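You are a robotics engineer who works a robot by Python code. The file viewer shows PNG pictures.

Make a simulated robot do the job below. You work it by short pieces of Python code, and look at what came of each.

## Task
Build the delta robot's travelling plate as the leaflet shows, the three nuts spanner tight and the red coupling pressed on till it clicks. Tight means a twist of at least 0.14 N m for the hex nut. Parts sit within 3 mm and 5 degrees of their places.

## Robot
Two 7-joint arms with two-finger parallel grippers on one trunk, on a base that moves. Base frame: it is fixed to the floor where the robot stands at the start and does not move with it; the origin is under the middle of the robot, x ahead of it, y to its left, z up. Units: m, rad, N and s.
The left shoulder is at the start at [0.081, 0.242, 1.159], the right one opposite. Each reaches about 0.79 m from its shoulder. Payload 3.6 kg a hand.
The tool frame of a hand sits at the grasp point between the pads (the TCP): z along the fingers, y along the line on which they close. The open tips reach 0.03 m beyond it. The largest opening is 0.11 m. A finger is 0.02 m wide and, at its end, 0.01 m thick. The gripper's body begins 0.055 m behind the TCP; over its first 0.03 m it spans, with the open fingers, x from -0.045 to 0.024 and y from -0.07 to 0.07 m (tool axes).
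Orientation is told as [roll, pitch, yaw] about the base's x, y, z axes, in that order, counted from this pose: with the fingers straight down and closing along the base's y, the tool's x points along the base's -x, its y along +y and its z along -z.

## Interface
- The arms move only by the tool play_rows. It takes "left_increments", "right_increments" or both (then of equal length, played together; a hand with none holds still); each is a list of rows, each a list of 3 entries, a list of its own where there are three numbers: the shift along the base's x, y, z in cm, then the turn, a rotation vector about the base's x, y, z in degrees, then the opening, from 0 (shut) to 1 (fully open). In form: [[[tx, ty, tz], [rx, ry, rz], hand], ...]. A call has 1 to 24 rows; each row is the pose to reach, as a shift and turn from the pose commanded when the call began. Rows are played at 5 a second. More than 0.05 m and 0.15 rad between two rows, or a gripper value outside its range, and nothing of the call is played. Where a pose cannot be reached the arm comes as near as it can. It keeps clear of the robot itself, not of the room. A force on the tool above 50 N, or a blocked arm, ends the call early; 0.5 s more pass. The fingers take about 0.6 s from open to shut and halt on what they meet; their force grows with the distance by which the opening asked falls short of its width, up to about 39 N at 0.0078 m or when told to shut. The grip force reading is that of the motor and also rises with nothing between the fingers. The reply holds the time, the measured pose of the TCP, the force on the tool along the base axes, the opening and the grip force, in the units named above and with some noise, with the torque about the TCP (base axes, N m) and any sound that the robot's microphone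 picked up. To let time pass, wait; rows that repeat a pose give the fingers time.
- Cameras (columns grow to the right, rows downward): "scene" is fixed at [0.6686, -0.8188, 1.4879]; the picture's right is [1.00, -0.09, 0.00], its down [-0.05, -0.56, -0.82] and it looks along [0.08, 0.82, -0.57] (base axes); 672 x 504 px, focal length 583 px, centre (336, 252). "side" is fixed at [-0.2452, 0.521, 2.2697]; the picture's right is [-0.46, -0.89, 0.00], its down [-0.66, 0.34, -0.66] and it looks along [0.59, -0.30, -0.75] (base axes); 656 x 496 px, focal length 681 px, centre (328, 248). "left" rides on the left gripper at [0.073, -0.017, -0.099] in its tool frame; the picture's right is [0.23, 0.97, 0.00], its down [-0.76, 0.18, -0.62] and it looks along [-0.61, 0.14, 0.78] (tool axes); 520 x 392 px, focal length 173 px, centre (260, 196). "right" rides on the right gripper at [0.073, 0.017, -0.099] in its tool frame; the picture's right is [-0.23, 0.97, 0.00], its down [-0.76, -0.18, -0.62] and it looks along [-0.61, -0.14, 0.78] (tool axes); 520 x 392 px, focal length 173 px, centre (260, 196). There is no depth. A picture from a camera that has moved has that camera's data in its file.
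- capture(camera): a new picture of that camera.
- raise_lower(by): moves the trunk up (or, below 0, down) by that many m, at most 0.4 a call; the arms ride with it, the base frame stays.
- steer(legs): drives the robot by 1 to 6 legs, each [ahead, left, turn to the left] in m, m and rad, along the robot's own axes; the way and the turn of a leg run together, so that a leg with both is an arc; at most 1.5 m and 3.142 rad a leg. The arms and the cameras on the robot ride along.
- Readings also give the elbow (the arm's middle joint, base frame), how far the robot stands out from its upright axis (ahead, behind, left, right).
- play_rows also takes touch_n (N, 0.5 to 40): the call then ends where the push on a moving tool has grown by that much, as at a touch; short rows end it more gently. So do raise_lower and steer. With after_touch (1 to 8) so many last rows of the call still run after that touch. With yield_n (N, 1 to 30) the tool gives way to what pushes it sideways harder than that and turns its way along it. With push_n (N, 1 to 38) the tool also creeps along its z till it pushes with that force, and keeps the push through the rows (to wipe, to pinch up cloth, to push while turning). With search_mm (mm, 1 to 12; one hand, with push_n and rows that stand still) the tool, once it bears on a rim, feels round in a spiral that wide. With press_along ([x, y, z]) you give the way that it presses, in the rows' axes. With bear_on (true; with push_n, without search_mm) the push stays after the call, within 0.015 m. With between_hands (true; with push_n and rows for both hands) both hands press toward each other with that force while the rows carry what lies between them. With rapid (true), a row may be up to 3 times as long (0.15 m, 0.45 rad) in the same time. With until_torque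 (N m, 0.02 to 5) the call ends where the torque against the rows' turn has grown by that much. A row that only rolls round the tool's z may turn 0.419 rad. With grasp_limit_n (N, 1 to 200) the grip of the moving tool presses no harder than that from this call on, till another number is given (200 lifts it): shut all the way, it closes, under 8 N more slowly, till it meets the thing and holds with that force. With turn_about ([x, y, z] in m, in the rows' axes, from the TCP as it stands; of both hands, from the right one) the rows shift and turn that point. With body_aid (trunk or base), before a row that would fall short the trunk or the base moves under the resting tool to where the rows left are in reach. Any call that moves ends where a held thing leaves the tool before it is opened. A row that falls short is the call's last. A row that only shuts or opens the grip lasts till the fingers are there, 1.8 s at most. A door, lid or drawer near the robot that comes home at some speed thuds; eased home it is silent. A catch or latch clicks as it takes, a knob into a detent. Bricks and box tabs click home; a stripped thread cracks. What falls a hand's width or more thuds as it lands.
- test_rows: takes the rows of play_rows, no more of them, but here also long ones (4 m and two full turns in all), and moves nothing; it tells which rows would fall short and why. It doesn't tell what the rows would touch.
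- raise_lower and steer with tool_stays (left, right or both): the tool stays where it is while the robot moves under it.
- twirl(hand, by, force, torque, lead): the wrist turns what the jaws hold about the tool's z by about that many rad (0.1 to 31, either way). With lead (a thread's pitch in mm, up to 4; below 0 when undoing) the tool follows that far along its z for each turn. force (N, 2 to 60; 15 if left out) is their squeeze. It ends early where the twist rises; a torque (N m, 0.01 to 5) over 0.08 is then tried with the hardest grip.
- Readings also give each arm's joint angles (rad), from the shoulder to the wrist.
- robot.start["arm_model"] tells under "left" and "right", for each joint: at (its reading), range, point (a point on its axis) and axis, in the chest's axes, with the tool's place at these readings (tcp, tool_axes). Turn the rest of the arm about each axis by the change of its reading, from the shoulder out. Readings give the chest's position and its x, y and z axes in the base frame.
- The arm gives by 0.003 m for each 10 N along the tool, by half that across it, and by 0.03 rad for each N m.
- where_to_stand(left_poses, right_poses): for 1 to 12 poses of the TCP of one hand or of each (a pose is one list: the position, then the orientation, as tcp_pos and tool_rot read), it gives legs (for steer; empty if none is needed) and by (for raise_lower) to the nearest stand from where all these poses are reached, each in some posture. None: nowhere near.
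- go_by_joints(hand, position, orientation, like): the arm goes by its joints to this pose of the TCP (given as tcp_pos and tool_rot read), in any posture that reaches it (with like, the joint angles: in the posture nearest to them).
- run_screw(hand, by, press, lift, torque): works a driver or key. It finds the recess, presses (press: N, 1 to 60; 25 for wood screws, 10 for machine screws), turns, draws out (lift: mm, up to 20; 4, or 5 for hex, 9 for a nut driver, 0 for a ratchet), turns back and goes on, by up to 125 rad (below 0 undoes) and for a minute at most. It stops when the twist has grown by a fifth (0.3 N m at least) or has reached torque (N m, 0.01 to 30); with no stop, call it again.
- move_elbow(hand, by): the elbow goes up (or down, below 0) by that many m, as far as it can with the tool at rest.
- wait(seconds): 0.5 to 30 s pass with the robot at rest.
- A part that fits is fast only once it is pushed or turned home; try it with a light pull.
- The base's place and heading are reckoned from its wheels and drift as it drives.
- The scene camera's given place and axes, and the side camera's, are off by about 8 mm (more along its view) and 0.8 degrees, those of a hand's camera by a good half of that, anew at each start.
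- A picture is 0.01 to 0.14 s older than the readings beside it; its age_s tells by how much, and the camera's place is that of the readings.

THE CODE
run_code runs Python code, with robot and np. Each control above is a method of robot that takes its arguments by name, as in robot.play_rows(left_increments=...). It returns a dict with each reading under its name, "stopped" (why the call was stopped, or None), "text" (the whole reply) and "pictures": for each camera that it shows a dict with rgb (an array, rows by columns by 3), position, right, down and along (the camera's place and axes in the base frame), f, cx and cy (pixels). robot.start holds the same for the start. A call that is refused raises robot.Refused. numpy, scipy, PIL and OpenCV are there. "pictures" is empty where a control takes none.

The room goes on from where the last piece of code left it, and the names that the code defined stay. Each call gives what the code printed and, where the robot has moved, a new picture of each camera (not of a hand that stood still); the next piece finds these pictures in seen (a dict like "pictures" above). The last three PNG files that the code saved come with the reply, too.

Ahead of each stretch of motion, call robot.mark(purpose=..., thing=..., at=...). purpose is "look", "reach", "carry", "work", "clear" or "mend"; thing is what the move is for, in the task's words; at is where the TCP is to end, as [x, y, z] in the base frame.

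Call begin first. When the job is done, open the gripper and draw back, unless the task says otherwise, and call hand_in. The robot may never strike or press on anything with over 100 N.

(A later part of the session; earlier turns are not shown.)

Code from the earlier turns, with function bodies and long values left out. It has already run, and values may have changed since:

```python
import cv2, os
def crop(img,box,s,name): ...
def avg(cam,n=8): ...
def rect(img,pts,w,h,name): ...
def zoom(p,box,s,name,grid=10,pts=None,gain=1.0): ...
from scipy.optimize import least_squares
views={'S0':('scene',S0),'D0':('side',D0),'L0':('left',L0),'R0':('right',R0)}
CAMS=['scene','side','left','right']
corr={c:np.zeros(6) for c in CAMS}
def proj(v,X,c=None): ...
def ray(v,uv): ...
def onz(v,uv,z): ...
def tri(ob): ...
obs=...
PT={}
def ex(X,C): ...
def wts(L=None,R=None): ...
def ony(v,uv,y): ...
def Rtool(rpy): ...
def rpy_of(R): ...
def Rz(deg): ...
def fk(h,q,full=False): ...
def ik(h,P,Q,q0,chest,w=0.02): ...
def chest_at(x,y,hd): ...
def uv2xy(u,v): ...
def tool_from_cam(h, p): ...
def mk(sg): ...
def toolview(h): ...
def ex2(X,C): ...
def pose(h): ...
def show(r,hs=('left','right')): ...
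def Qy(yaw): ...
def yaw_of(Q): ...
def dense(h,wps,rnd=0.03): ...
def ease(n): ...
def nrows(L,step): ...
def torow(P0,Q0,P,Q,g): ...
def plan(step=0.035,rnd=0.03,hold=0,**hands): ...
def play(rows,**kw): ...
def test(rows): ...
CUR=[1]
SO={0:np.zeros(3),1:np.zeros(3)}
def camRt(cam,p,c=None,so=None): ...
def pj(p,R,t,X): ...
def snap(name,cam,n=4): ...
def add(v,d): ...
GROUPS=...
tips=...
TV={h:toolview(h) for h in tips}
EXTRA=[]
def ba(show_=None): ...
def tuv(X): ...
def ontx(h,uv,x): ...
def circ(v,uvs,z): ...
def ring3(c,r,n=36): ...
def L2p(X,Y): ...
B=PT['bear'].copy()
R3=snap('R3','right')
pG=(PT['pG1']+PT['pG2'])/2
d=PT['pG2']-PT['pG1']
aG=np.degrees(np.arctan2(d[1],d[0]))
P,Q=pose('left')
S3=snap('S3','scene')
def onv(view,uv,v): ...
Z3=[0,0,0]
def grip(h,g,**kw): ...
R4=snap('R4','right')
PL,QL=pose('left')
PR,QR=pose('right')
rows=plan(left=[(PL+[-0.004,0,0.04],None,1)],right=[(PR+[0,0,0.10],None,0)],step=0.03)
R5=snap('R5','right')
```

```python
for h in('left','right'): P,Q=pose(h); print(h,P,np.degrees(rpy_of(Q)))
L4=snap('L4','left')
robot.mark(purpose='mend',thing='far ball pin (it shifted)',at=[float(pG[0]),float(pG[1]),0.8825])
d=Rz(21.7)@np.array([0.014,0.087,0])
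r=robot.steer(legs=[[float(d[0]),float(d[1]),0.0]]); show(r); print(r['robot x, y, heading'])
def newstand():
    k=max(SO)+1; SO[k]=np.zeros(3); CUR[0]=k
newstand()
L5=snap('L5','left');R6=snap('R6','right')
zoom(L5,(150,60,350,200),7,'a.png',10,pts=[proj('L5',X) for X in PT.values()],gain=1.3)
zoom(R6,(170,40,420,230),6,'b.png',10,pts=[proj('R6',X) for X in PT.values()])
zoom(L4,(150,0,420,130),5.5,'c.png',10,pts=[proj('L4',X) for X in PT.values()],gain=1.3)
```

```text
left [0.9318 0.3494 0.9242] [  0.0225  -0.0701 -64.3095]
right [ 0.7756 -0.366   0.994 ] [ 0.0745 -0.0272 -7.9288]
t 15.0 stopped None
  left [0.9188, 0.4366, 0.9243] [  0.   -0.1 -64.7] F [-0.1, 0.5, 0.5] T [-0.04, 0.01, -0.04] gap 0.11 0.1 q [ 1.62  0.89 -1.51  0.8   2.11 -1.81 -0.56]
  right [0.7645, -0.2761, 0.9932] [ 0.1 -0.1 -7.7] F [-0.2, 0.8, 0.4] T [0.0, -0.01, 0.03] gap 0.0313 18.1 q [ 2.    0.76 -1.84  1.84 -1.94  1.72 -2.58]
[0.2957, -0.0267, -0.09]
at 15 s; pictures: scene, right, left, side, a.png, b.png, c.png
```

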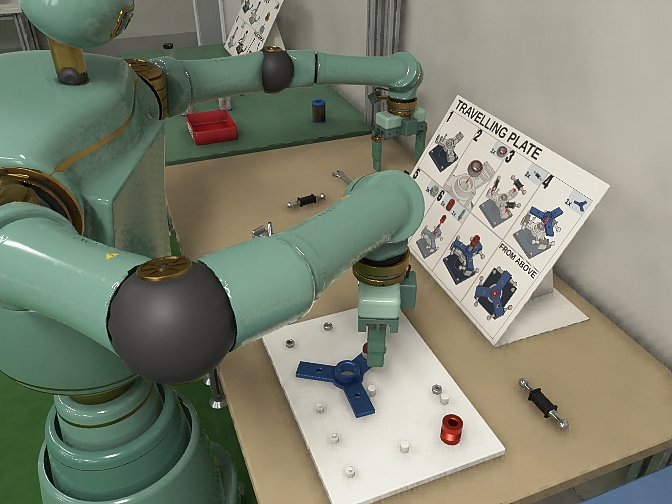

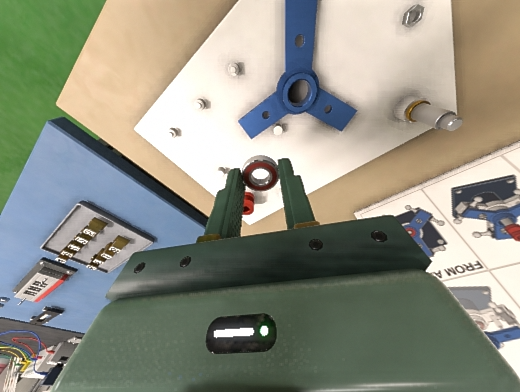

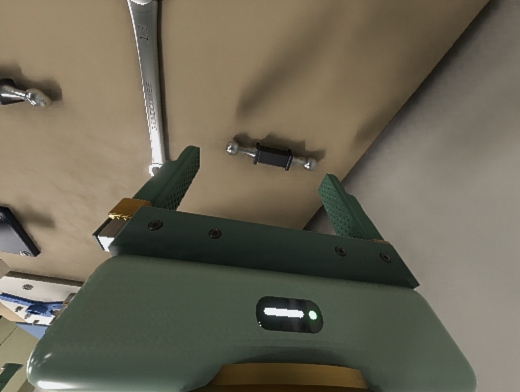

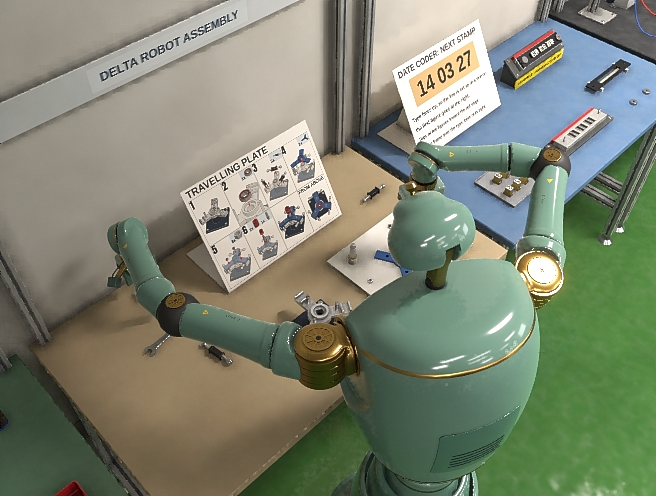

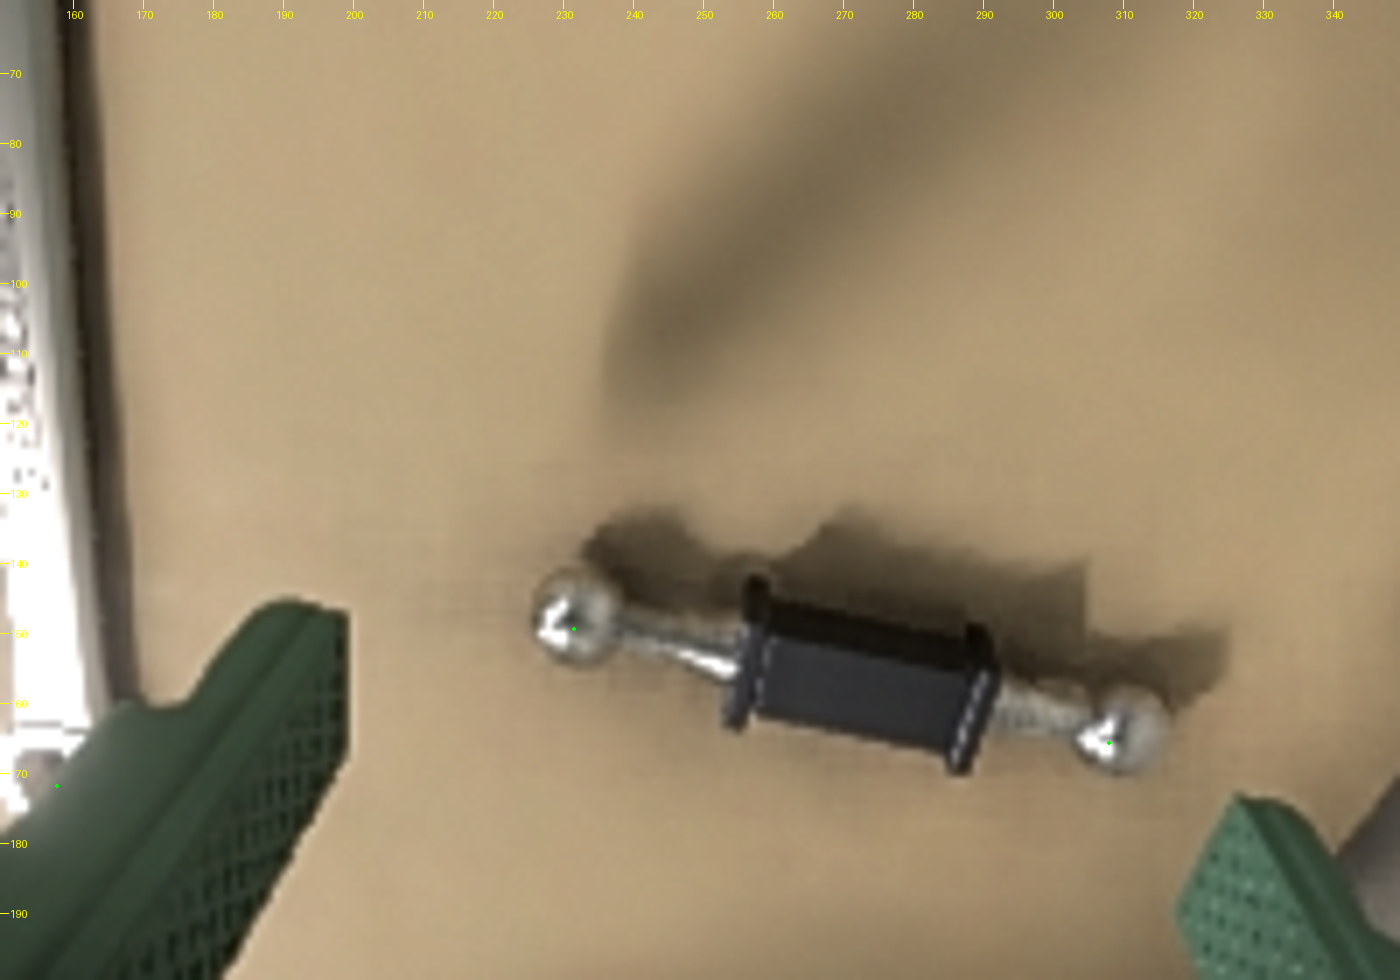

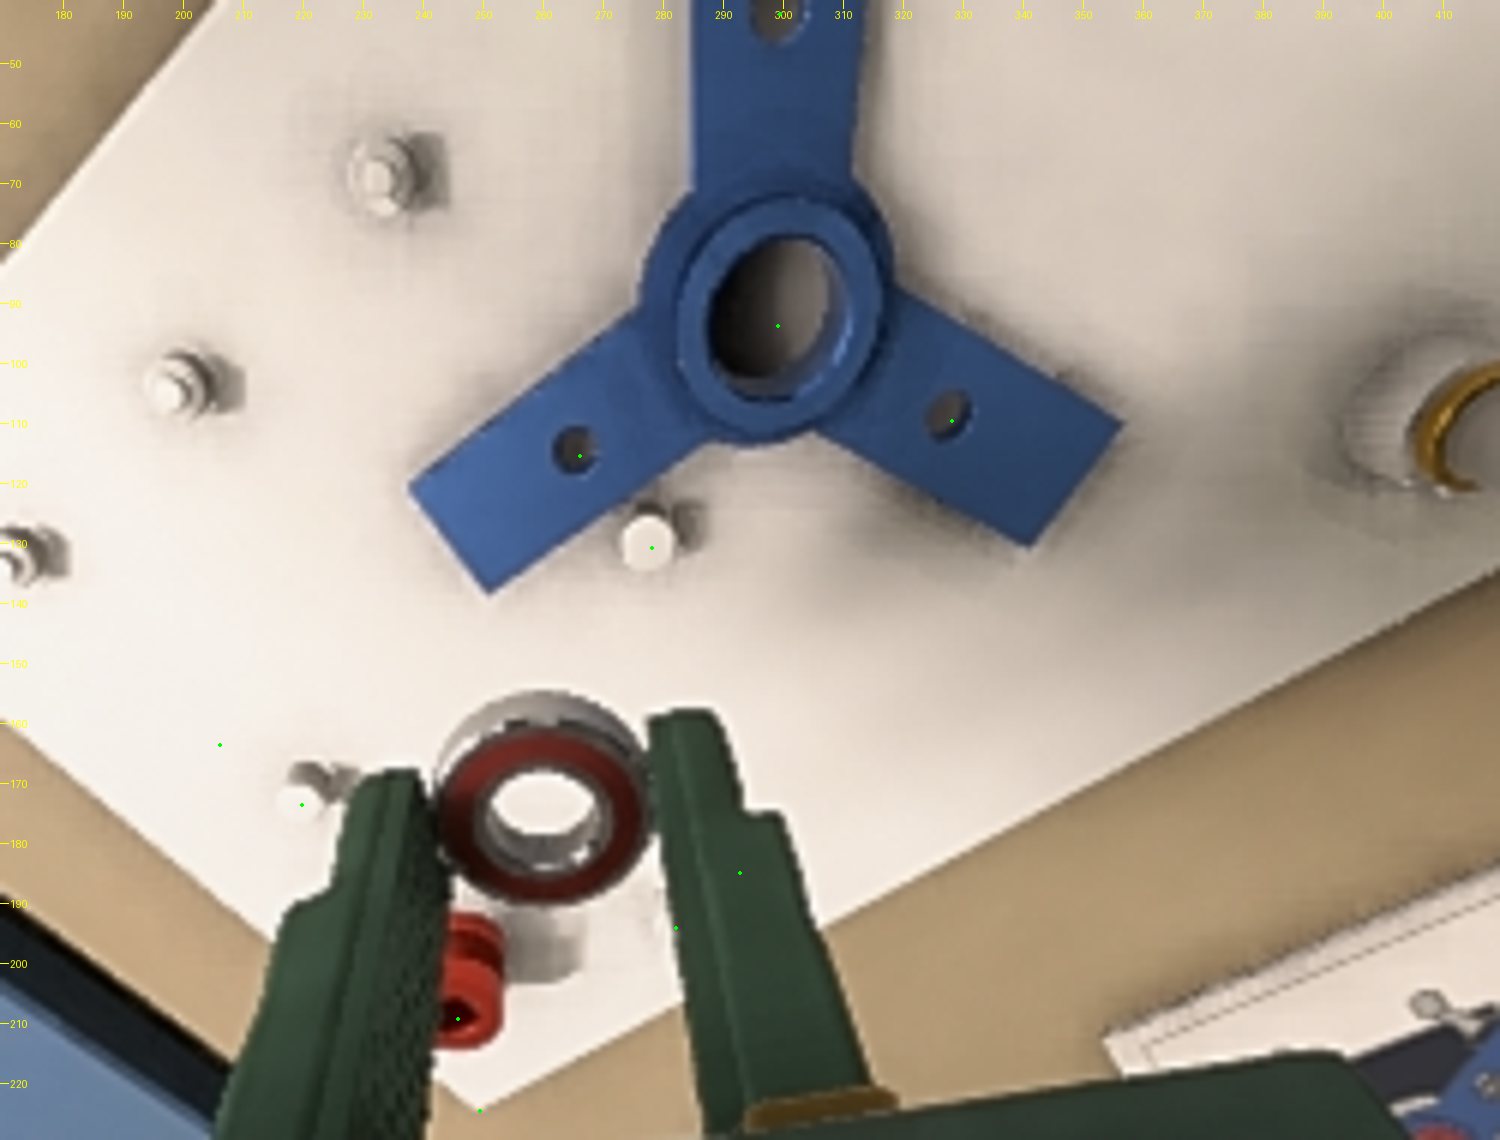

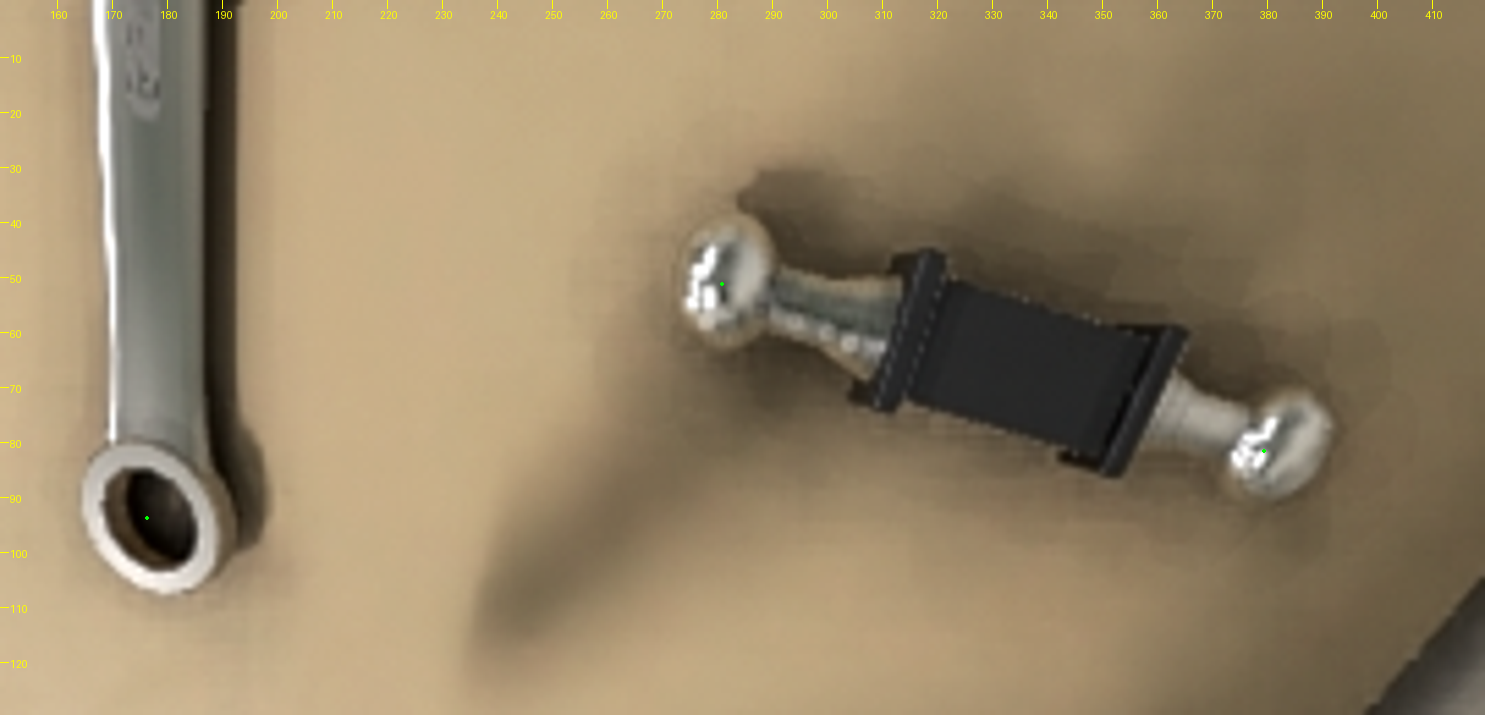

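```python
add('L4',{'pG1':(281.9,50.4),'pG2':(382.2,80),'ring':(176.8,93.7)})
add('L5',{'pG1':(231.8,147.8),'pG2':(309.6,163.6)})
add('R6',{'h2':(327.7,108.7),'h3':(265.3,114.5),'pegP':(277.5,130),'T3':(249.5,224.5),'coup':(245.7,208.8),'pegB':(219.3,173)})
add('R3',{'h3':(399.5,83.5),'pegP':(413.8,116)})
VP={}
def camRt(cam,p,c=None,so=None,vp=None):
    c=corr[cam] if c is None else c
    if '_R' not in p:
        R=np.array([p['right'],p['down'],p['along']]).T; U,_,Vt=np.linalg.svd(R); p['_R']=U@Vt
    R=p['_R']; t=np.array(p['position'])+R@c[:3]; R=R@cv2.Rodrigues(np.array(c[3:6],float))[0]
    vp=p.get('vp') if vp is None else vp
    if vp is not None: t=t+vp[:3]; R=cv2.Rodrigues(np.array(vp[3:6],float))[0]@R
    k=0 if cam in('scene','side') else p.get('stand')
    if k is not None and k!=CUR[0]:
        o=(SO if so is None else so)[k]; cs,sn=np.cos(o[2]),np.sin(o[2]); Z=np.array([[cs,-sn,0],[sn,cs,0],[0,0,1]]); O=np.array([.3,-.12,0])
        R=Z@R; t=Z@(t-O)+O+np.array([o[0],o[1],0])
    return R,t
from scipy.sparse import lil_matrix
SIGV=[0.0004,0.0015]
def ba(show_=None,quiet=False):
    names=[n for n in obs if len(obs[n])>=2]; ks=[k for k in SO if k!=CUR[0]]
    byv={}
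    for i,n in enumerate(names):
        for v,uv in obs[n].items(): byv.setdefault(v,[]).append((i,*uv))
    byv={v:(np.array(a)[:,0].astype(int),np.array(a)[:,1:]) for v,a in byv.items()}
    hv=[v for v in byv if views[v][0] in('left','right')]
    n1=24+3*len(ks); n0=n1+6*len(hv)
    x0=np.concatenate([corr[c] for c in CAMS]+[SO[k] for k in ks]+[views[v][1].get('vp',np.zeros(6)) for v in hv]+[PT[n] if n in PT else tri(obs[n]) for n in names])
    def f(x):
        C={c:x[6*i:6*i+6] for i,c in enumerate(CAMS)}; so={k:x[24+3*i:27+3*i] for i,k in enumerate(ks)}; XX=x[n0:].reshape(-1,3); X=dict(zip(names,XX)); r=[]
        vp=dict(zip(hv,x[n1:n0].reshape(-1,6)))
        for c in CAMS:
            s=(np.array([.005,.005,.012]),0.008) if c in('scene','side') else (0.003,0.005)
            r+=[C[c][:3]/s[0],C[c][3:]/s[1]]
        for k in ks: r.append(so[k]/[.005,.005,.01])
        r.append((x[n1:n0].reshape(-1,6)/np.repeat(SIGV,3)).ravel())
        for v,(ii,uv) in byv.items():
            cam,p=views[v]; R,t=camRt(cam,p,C[cam],so,vp.get(v)); r.append(((pj(p,R,t,XX[ii])-uv)/0.35).ravel())
        for g in GROUPS:
            z=np.array([X[n][2] for n in g if n in X]); r.append((z-z.mean())/0.0003)
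        for h in tips:
            R,t=camRt(h,TV[h][1],C[h]); r.append(((pj(TV[h][1],R,t,[a for a,b in tips[h]])-[b for a,b in tips[h]])/0.5).ravel())
        for e in EXTRA: r.append(np.atleast_1d(e(X,C)))
        return np.concatenate(r)
    s=least_squares(f,x0,loss='soft_l1',x_scale=0.001,max_nfev=15)
    for i,c in enumerate(CAMS): corr[c]=s.x[6*i:6*i+6]
    for i,k in enumerate(ks): SO[k]=s.x[24+3*i:27+3*i]
    for v,w in zip(hv,s.x[n1:n0].reshape(-1,6)): views[v][1]['vp']=w
    PT.update(zip(names,s.x[n0:].reshape(-1,3)))
    cov=np.linalg.inv(s.jac.T@s.jac); sd=np.sqrt(np.diag(cov))
    for i,c in enumerate(CAMS): print(c,corr[c][:3]*1000,np.degrees(corr[c][3:]),'sd',np.round(sd[6*i:6*i+3]*1000,1))
    print({k:(np.round(o[:2]*1000,1).tolist(),round(float(np.degrees(o[2])),2)) for k,o in SO.items()})
    if not quiet: print({v:np.round(views[v][1]['vp']*1000,1).tolist() for v in hv[-8:]})
    for i,n in enumerate(names):
        if show_ is None or n in show_: print(n,PT[n],np.round(sd[n0+3*i:n0+3*i+3]*1000,1),{v:np.round(proj(v,PT[n])-uv,1).tolist() for v,uv in list(obs[n].items())[-6:]})
    for h in tips: print(h,np.round([proj(TV[h],X)-uv for X,uv in tips[h]],1).tolist())
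ba(['pG1','pG2','ring','bear','pegB','T2','h3'])
pG=(PT['pG1']+PT['pG2'])/2; d=PT['pG2']-PT['pG1']; aG=np.degrees(np.arctan2(d[1],d[0])); print(pG,tuv(pG),np.linalg.norm(d),aG)
P,Q=pose('left');print(P,pose('right')[0])
rows=plan(left=[((pG[0],pG[1],P[2]-0.015),aG-90,1),((pG[0],pG[1],0.882),aG-90,1)],step=0.012,rnd=0.008); test(rows)
```

```text
scene [ -4.9353  -0.2459 -18.3516] [ 0.5972 -0.4879 -0.2678] sd [2.6 1.9 1.9]
side [ 1.0489  1.6278 -8.8748] [0.2015 0.1609 0.2521] sd [3.8 4.  2. ]
left [-1.5623  0.8481 -3.2374] [ 0.1715 -0.5695  0.2373] sd [0.4 0.4 0.5]
right [-0.4887 -3.2108 -1.1221] [-0.4032 -0.064   0.007 ] sd [0.4 0.4 0.5]
{0: ([2.4, -3.1], 0.2), 1: ([-0.9, 0.3], 0.02), 2: ([0.0, 0.0], 0.0)}
{'R1': [0.2, 0.1, 0.0, 0.3, -1.9, 1.0], 'R6': [0.1, 0.3, -0.0, 0.9, -0.0, -0.0], 'L2': [0.0, 0.1, 0.0, -0.2, 0.1, 0.3], 'R2': [-0.3, -0.5, -0.3, -1.2, 1.3, 0.4], 'R3': [0.0, -0.0, 0.2, 0.2, -0.1, -0.5], 'L3': [0.2, 0.6, 0.3, 1.0, -0.7, 2.5], 'L4': [-0.1, -0.2, -0.3, -0.5, 0.4, -0.9], 'L5': [-0.1, -0.2, 0.0, -0.5, 0.1, -0.6]}
T2 [ 0.8302 -0.0382  0.8571] [0.9 0.8 0.7] {'S0': [0.4, -0.2], 'D0': [-0.2, -0.3], 'R0': [0.2, 0.0], 'L1': [-0.2, -0.4], 'R1': [-0.1, -0.5]}
h3 [ 0.7435 -0.2622  0.8651] [0.7 0.7 0.6] {'L0': [-0.1, -0.1], 'R1': [-0.1, -0.3], 'L1': [-0.0, -0.1], 'R2': [-0.2, 0.1], 'R6': [0.2, -0.1], 'R3': [0.3, 0.2]}
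bear [ 0.7739 -0.3648  0.8672] [0.9 0.7 0.8] {'R0': [-0.0, 0.4], 'L0': [0.4, 0.5], 'R1': [-0.0, 0.0], 'L1': [0.1, -0.3], 'R2': [0.1, 0.1], 'R3': [-0.1, 0.0]}
ring [0.839  0.3445 0.8537] [0.7 0.7 0.8] {'D0': [0.1, 0.2], 'R0': [0.2, 0.5], 'L1': [0.2, -0.1], 'L2': [-0.0, 0.1], 'L3': [0.0, 0.1], 'L4': [0.0, -0.1]}
pegB [ 0.795  -0.3538  0.8692] [0.9 0.7 0.7] {'R1': [0.4, 0.1], 'S0': [-0.1, -0.3], 'R2': [-0.3, 0.0], 'R3': [-0.2, -0.1], 'R6': [0.2, 0.2]}
pG1 [0.8912 0.4218 0.8561] [0.6 0.6 0.7] {'L3': [-0.1, 0.2], 'D3': [-0.2, 0.0], 'L4': [0.1, -0.1], 'L5': [0.0, -0.2]}
pG2 [0.9682 0.4583 0.8558] [0.8 0.7 0.8] {'L3': [0.4, -0.3], 'D3': [-0.1, -0.4], 'L4': [-0.4, 0.2], 'L5': [-0.2, 0.3]}
right [[-0.4, -0.6], [0.1, 0.0], [0.2, 0.3], [-0.1, -0.1]]
left [[0.1, 0.2], [-0.1, 0.2], [-0.1, -0.2], [0.1, 0.0]]
[0.9297 0.4401 0.856 ] [1.0172 0.1526] 0.08522190272454122 25.33407097035122
[0.9192 0.4386 0.9242] [ 0.7617 -0.2773  0.9938]
6 rows: every row is in reach
at 15 s; pictures: scene, side
```

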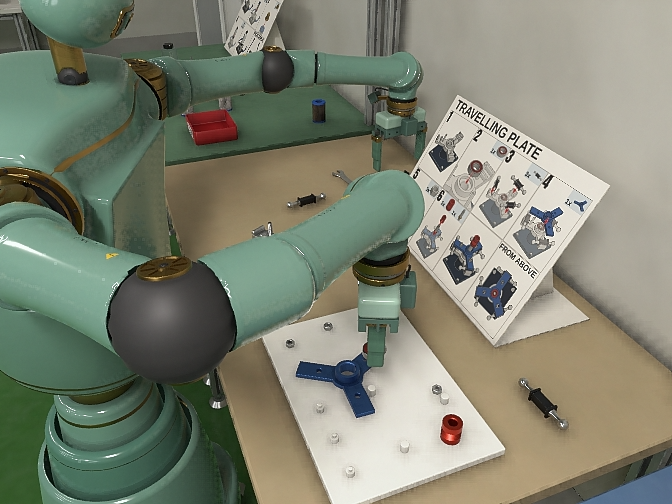

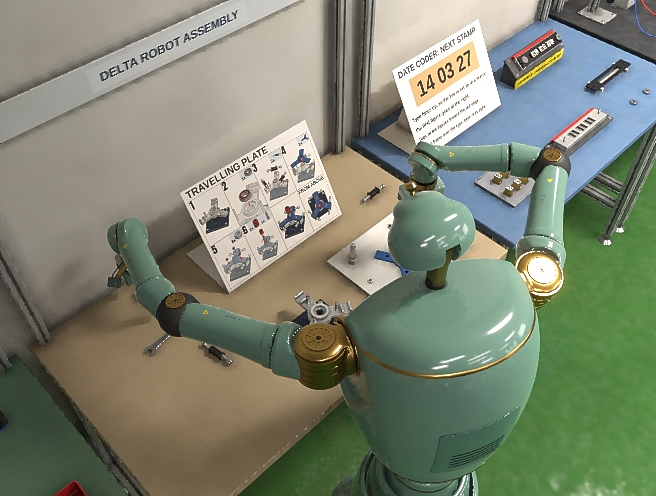

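```python
robot.mark(purpose='reach',thing='far ball pin',at=[float(pG[0]),float(pG[1]),0.882])
r=play(rows)
P,Q=pose('left');print(P,np.degrees(rpy_of(Q)))
L6=snap('L6','left')
zoom(L6,(170,120,350,220),8,'a.png',10,pts=[proj('L6',X) for X in PT.values()],gain=1.4)
print([Q.T@(PT[n]-P) for n in('pG1','pG2')])
```

```text
t 16.5 stopped None
  left [0.93, 0.4375, 0.8828] [ -0.1  -0.1 -64.7] F [-0.2, 0.0, -0.9] T [-0.04, -0.03, 0.01] gap 0.11 0.0 q [ 1.54  0.78 -1.48  0.6   2.06 -1.71 -0.71]
  | left joints allow a turn about the tool's z of: [2.269, -3.84]
[0.9303 0.4393 0.8816] [ -0.0516  -0.1557 -64.4931]
[array([ 0.0012, -0.0428,  0.0255]), array([0.0009, 0.0424, 0.0257])]
at 17 s; pictures: scene, left, side, a.png
```

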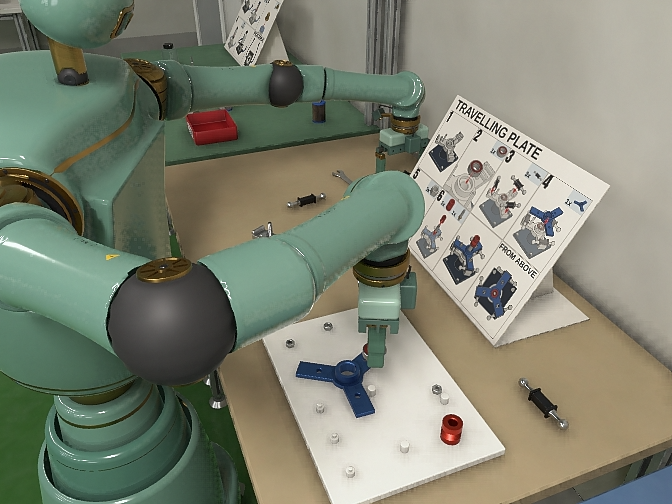

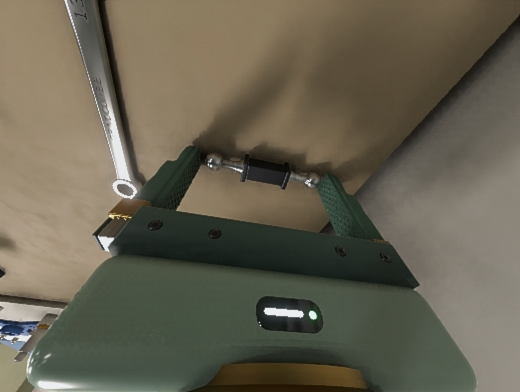

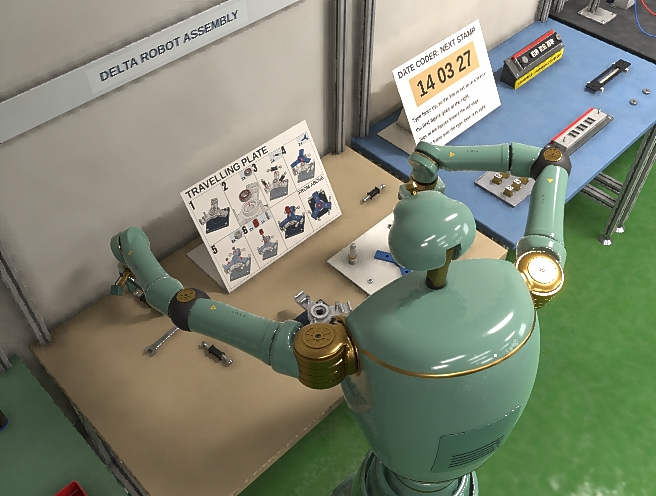

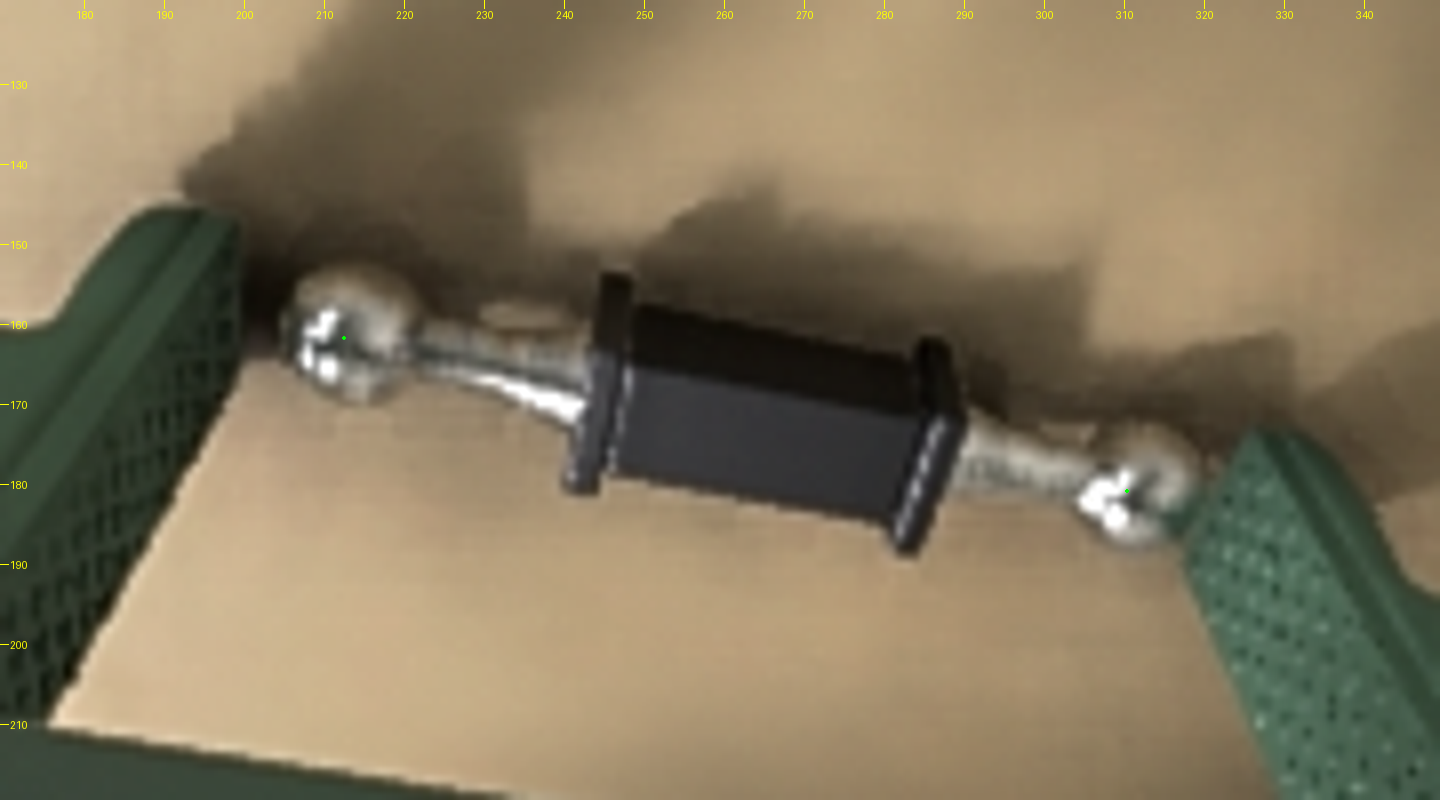

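```python
add('L6',{'pG1':(213.3,161.2),'pG2':(311.5,180.0)})
r=grip('left',0.0,grasp_limit_n=15)
P,Q=pose('left')
robot.mark(purpose='carry',thing='far ball pin',at=[0.89,0.42,0.98])
r=play(plan(left=[(P+[0,0,0.03],None,0),(P+[-0.04,-0.015,0.10],None,0)],step=0.028,rnd=0.02))
L7=snap('L7','left')
zoom(L7,(170,120,350,220),8,'a.png',10,gain=1.4)
```

```text
t 18.0 stopped None
  left [0.9302, 0.4377, 0.8833] [ -0.1   0.1 -64.7] F [-0.2, 0.0, 1.0] T [0.03, 0.02, 0.0] gap 0.099 13.9 q [ 1.54  0.78 -1.48  0.59  2.06 -1.71 -0.71]
  | left joints allow a turn about the tool's z of: [2.269, -3.84]
t 19.8 stopped None
  left [0.8893, 0.4232, 0.9825] [  0.    0.1 -64.7] F [0.2, 0.0, -0.5] T [0.0, -0.02, 0.0] gap 0.099 14.2 q [ 1.74  1.03 -1.52  1.1   2.19 -1.97 -0.33]
  | left joints allow a turn about the tool's z of: [2.793, -3.491]
at 20 s; pictures: scene, left, side, a.png
```

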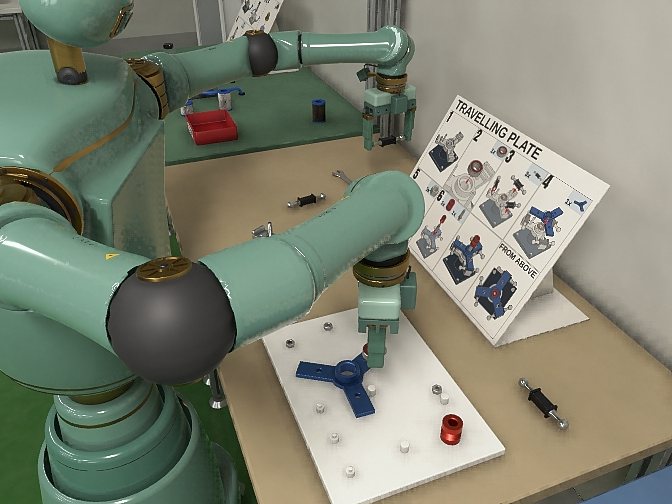

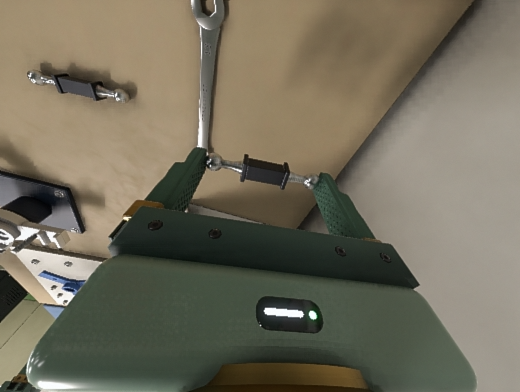

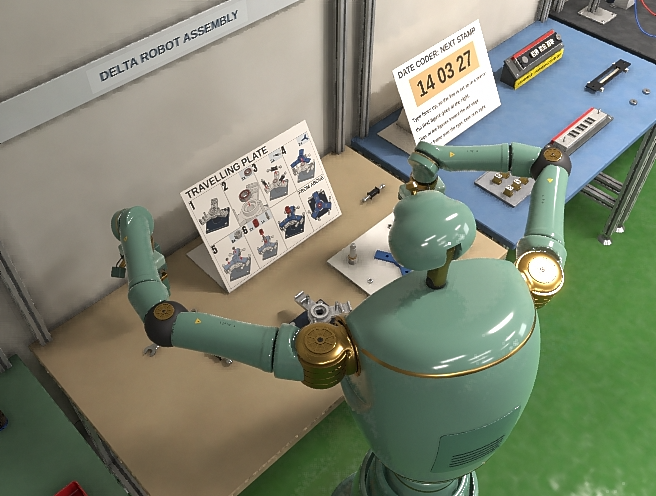

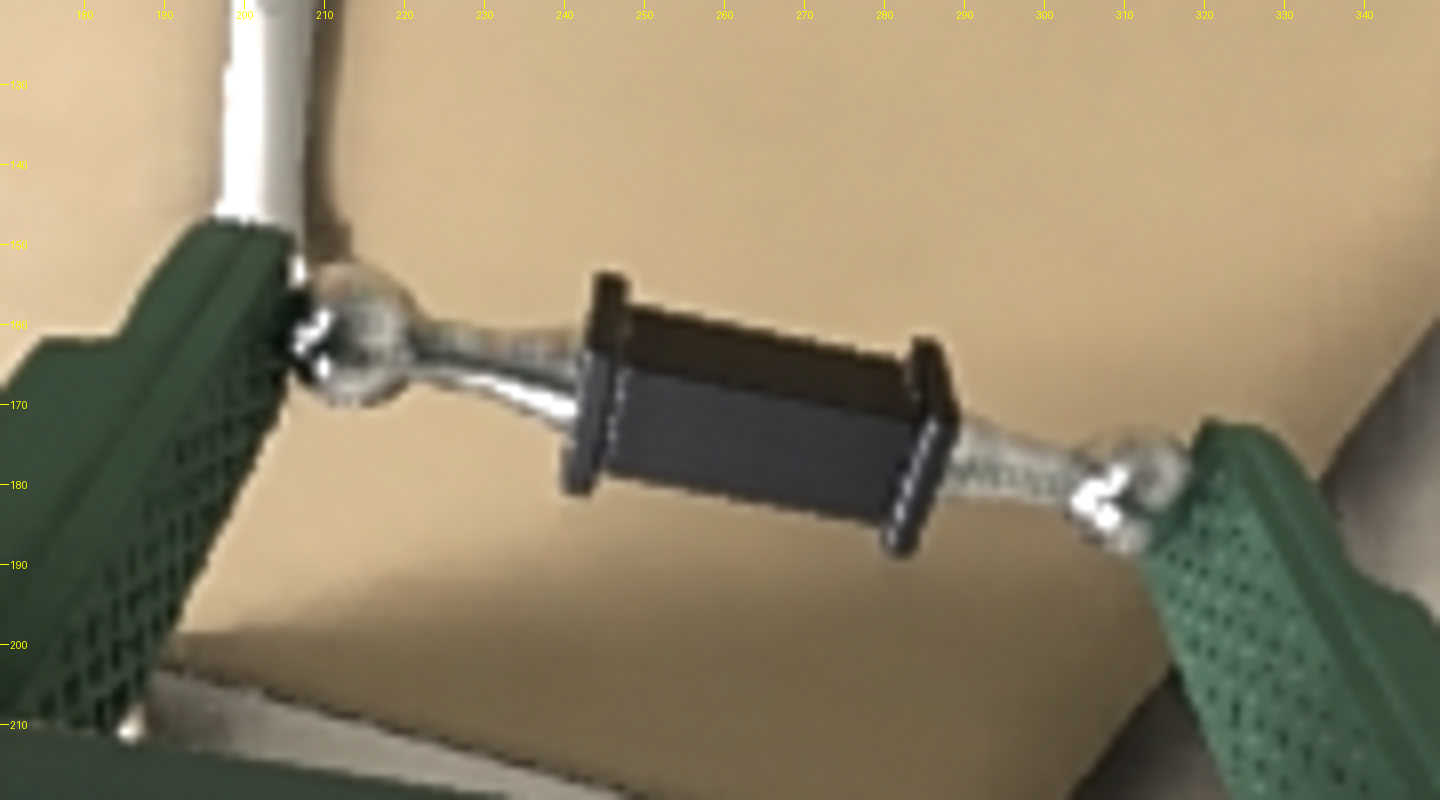

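```python
jc=(PT['J0']+PT['J1']+PT['J2']+PT['J3'])/4; print(jc)
robot.mark(purpose='carry',thing='bearing',at=[float(jc[0]),float(jc[1]),0.945])
r=robot.steer(legs=[[0.003,-0.087,0.4145]]); show(r); print(r['robot x, y, heading'],r['chest position'])
newstand()
L8=snap('L8','left');R7=snap('R7','right')
zoom(L8,(0,0,520,392),2.8,'a.png',20,pts=[proj('L8',X) for X in PT.values()],gain=1.1)
zoom(R7,(130,0,520,260),3.8,'b.png',20,pts=[proj('R7',X) for X in PT.values()])
```

```text
[0.6502 0.0745 0.8571]
t 21.7 stopped None
  left [0.6772, 0.5331, 0.9826] [  0.    0.2 -41.6] F [0.3, -0.9, -1.3] T [0.01, -0.02, 0.04] gap 0.099 13.7 q [ 1.74  1.03 -1.52  1.1   2.19 -1.97 -0.33]
  right [0.8368, -0.1583, 0.9923] [ 0.1  0.  15.4] F [0.1, -0.2, -0.8] T [-0.01, 0.0, -0.03] gap 0.0313 18.6 q [ 2.    0.76 -1.84  1.84 -1.94  1.72 -2.58]
[0.3071, -0.1161, 0.315] [0.3658, -0.0993, 1.1646]
at 22 s; pictures: scene, right, left, side, a.png, b.png
```

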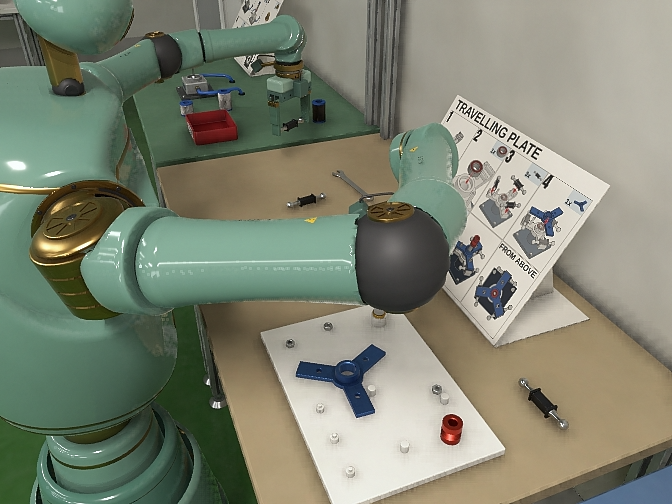

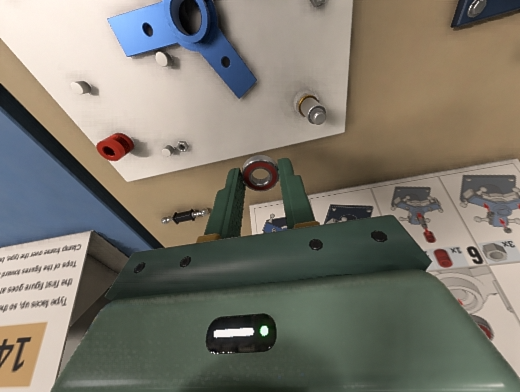

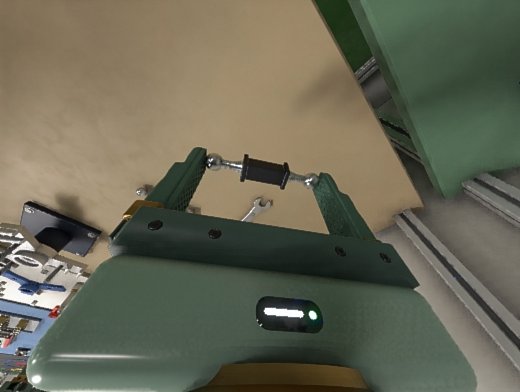

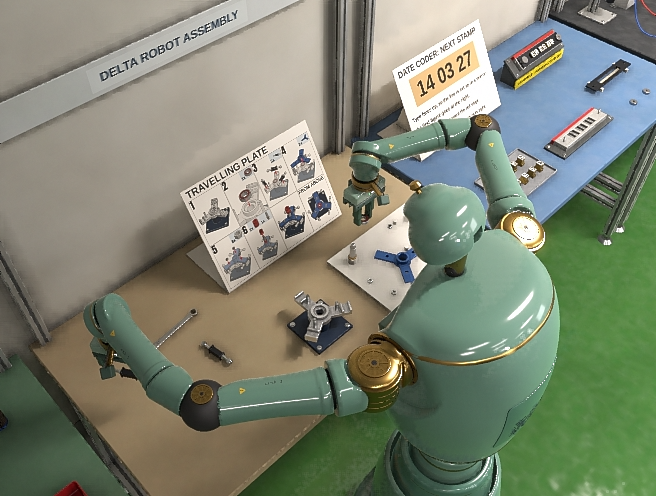

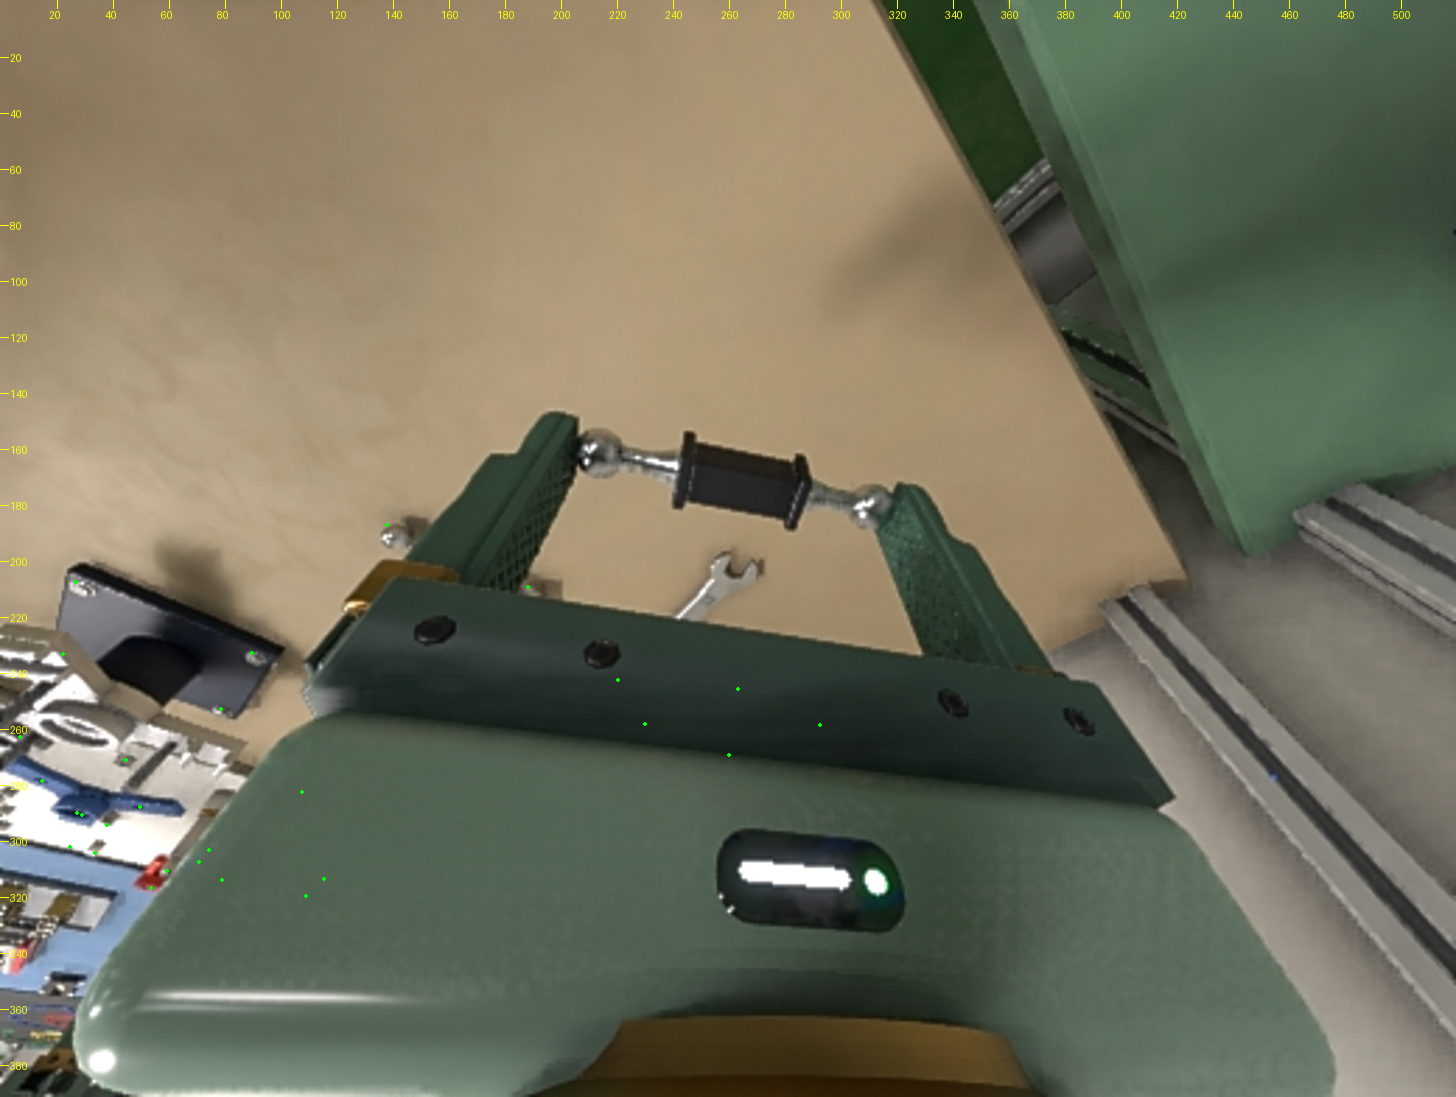

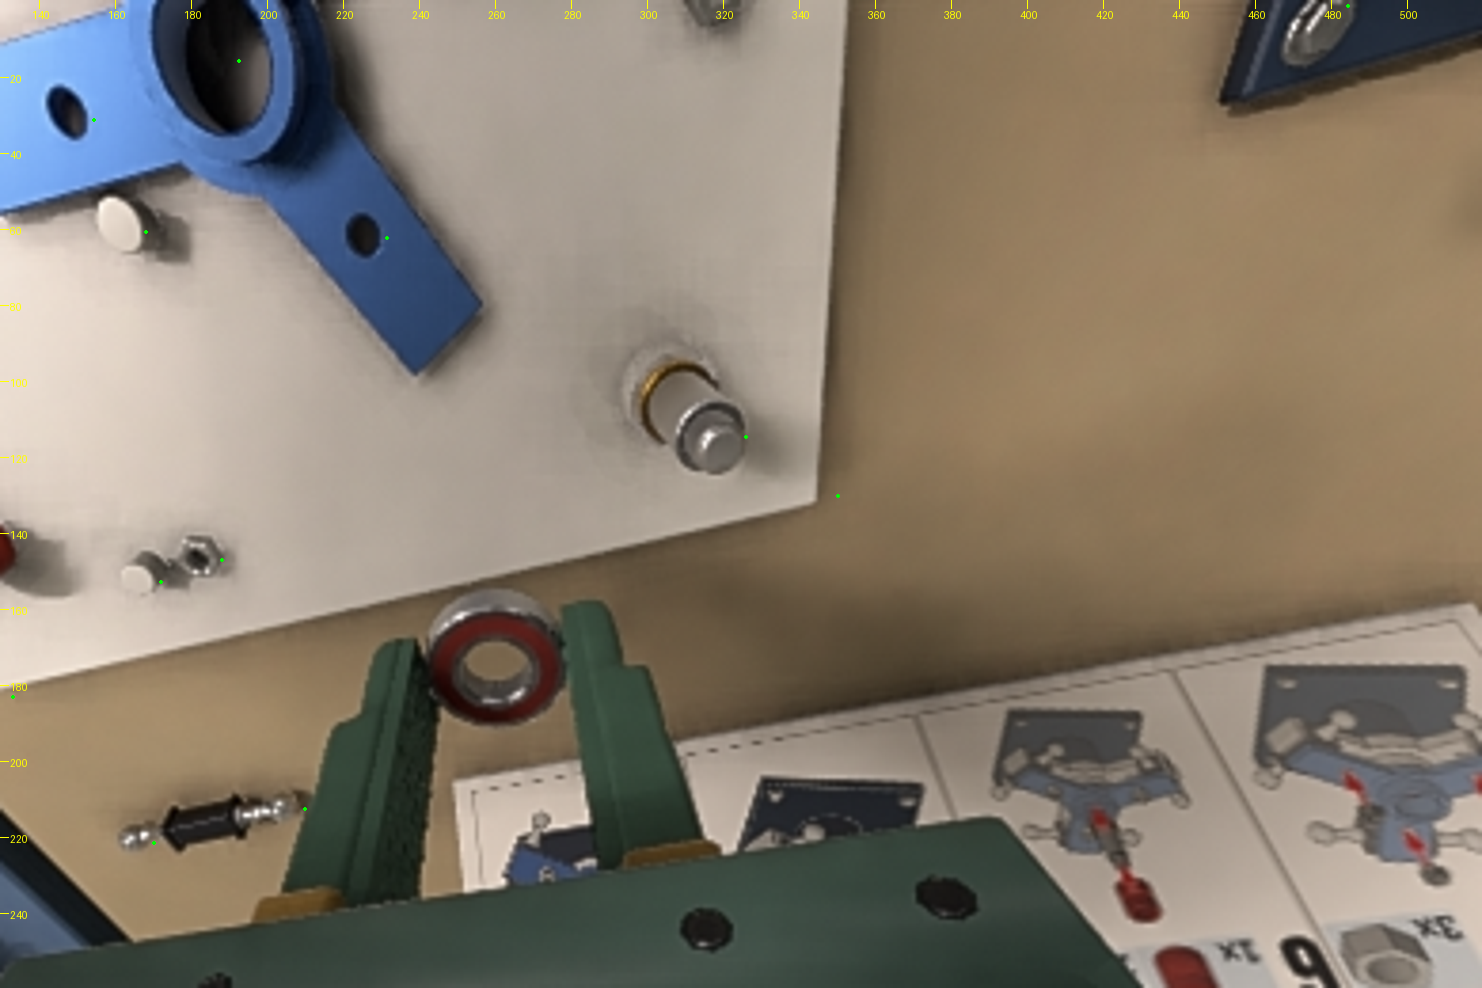

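```python
add('R7',{'h3':(147.1,29),'h2':(225.3,61.3),'pegP':(161.3,58.4),'T2':(344.5,131.9),'shaft':(317.7,116.9),'nC':(181.9,146.1),'pegC':(165.8,151.9),'pR2':(165.6,219.5),'J3':(475.8,6)})
add('L8',{'pM1':(140.6,190.9),'J1':(28.8,208.8),'J2':(90.9,234.1)})
ba(['J0','J1','J2','J3','T2','shaft','pM1','nC'])
jc=(PT['J0']+PT['J1']+PT['J2']+PT['J3'])/4; print(jc)
D4=snap('D4','side')
zoom(D4,(280,280,365,365),12,'a.png',10,pts=[proj('D4',X) for X in PT.values()])
rows=plan(right=[((jc[0]+0.03,jc[1]-0.04,1.0),5,0),((jc[0],jc[1],0.985),0,0)],step=0.032,rnd=0.03); test(rows)
```

```text
scene [ -5.3217  -0.1079 -17.4064] [ 0.6144 -0.4771 -0.2436] sd [2.7 1.9 1.9]
side [ 0.7512  1.228  -9.3262] [0.1847 0.1659 0.26  ] sd [3.8 3.9 2.1]
left [-1.5508  0.859  -3.3955] [ 0.1864 -0.5871  0.272 ] sd [0.4 0.4 0.5]
right [-0.5917 -3.3425 -1.1436] [-0.4268  0.0209 -0.056 ] sd [0.4 0.4 0.6]
{0: ([3.1, -3.0], 0.03), 1: ([-0.4, 0.6], -0.15), 2: ([0.3, 0.0], -0.17), 3: ([0.0, 0.0], 0.0)}
{'L2': [0.1, 0.2, 0.0, -0.6, 0.1, 0.7], 'R2': [-0.4, -0.5, -0.3, -1.2, 1.5, 0.0], 'R3': [-0.0, -0.0, 0.2, 0.2, -0.0, -0.5], 'L8': [-0.9, -0.0, -0.1, 0.3, 1.7, -1.8], 'L3': [0.2, 0.6, 0.3, 1.0, -0.7, 3.0], 'L4': [-0.1, -0.2, -0.3, -0.5, 0.4, -0.6], 'L5': [0.0, 0.0, -0.0, 0.0, -0.1, -0.3], 'L6': [-0.1, -0.3, 0.1, -0.5, -0.0, -0.4]}
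T2 [ 0.8314 -0.0392  0.8573] [0.9 2.5 0.7] {'S0': [0.7, -0.3], 'D0': [-0.3, -0.4], 'R0': [0.3, 0.1], 'L1': [-0.0, -0.2], 'R1': [-0.0, -0.2], 'R7': [-0.2, -0.3]}
nC [ 0.86   -0.2587  0.8617] [0.9 2.6 0.7] {'R0': [-0.2, -0.1], 'L0': [-0.3, -0.1], 'R1': [0.0, 0.1], 'L1': [-0.1, -0.1], 'R2': [0.1, -0.1], 'R7': [0.4, -0.0]}
shaft [ 0.7975 -0.1025  0.926 ] [0.8 2.4 1.2] {'S0': [0.5, 0.4], 'D0': [0.5, 0.1], 'R0': [-0.0, 0.4], 'R1': [0.2, 0.9], 'R7': [0.3, -0.3]}
J0 [0.6184 0.0127 0.8573] [1.1 2.  0.7] {'S0': [0.0, 0.0], 'D0': [0.0, -0.2], 'L0': [0.2, -0.3]}
J1 [0.5901 0.1064 0.8571] [1.3 1.9 0.7] {'S0': [-0.2, -0.1], 'D0': [0.2, -0.2], 'R0': [0.2, 0.0], 'L8': [-0.0, 0.1]}
J3 [0.7125 0.0412 0.8574] [1.  2.1 0.6] {'S0': [0.2, -0.2], 'D0': [-0.1, 0.2], 'L1': [0.0, -0.1], 'L2': [0.3, 0.1], 'R7': [-0.0, -0.0]}
pM1 [0.6579 0.3181 0.856 ] [2.  2.  0.7] {'S0': [0.5, -0.0], 'R0': [0.1, -0.4], 'L0': [0.1, -0.3], 'L1': [-0.3, 0.6], 'D3': [-0.2, -0.1], 'L8': [-0.5, -1.9]}
J2 [0.6841 0.1348 0.8573] [1.4 2.  0.7] {'L1': [-0.1, -0.1], 'L0': [-0.0, 0.1], 'L8': [0.1, -0.2]}
right [[-0.6, -0.6], [-0.1, 0.0], [0.0, 0.5], [-0.2, 0.0]]
left [[0.1, 0.4], [0.0, 0.3], [-0.2, -0.2], [0.1, 0.0]]
[0.6513 0.0738 0.8573]
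12 rows: every row is in reach
at 22 s; pictures: scene, side, a.png
```

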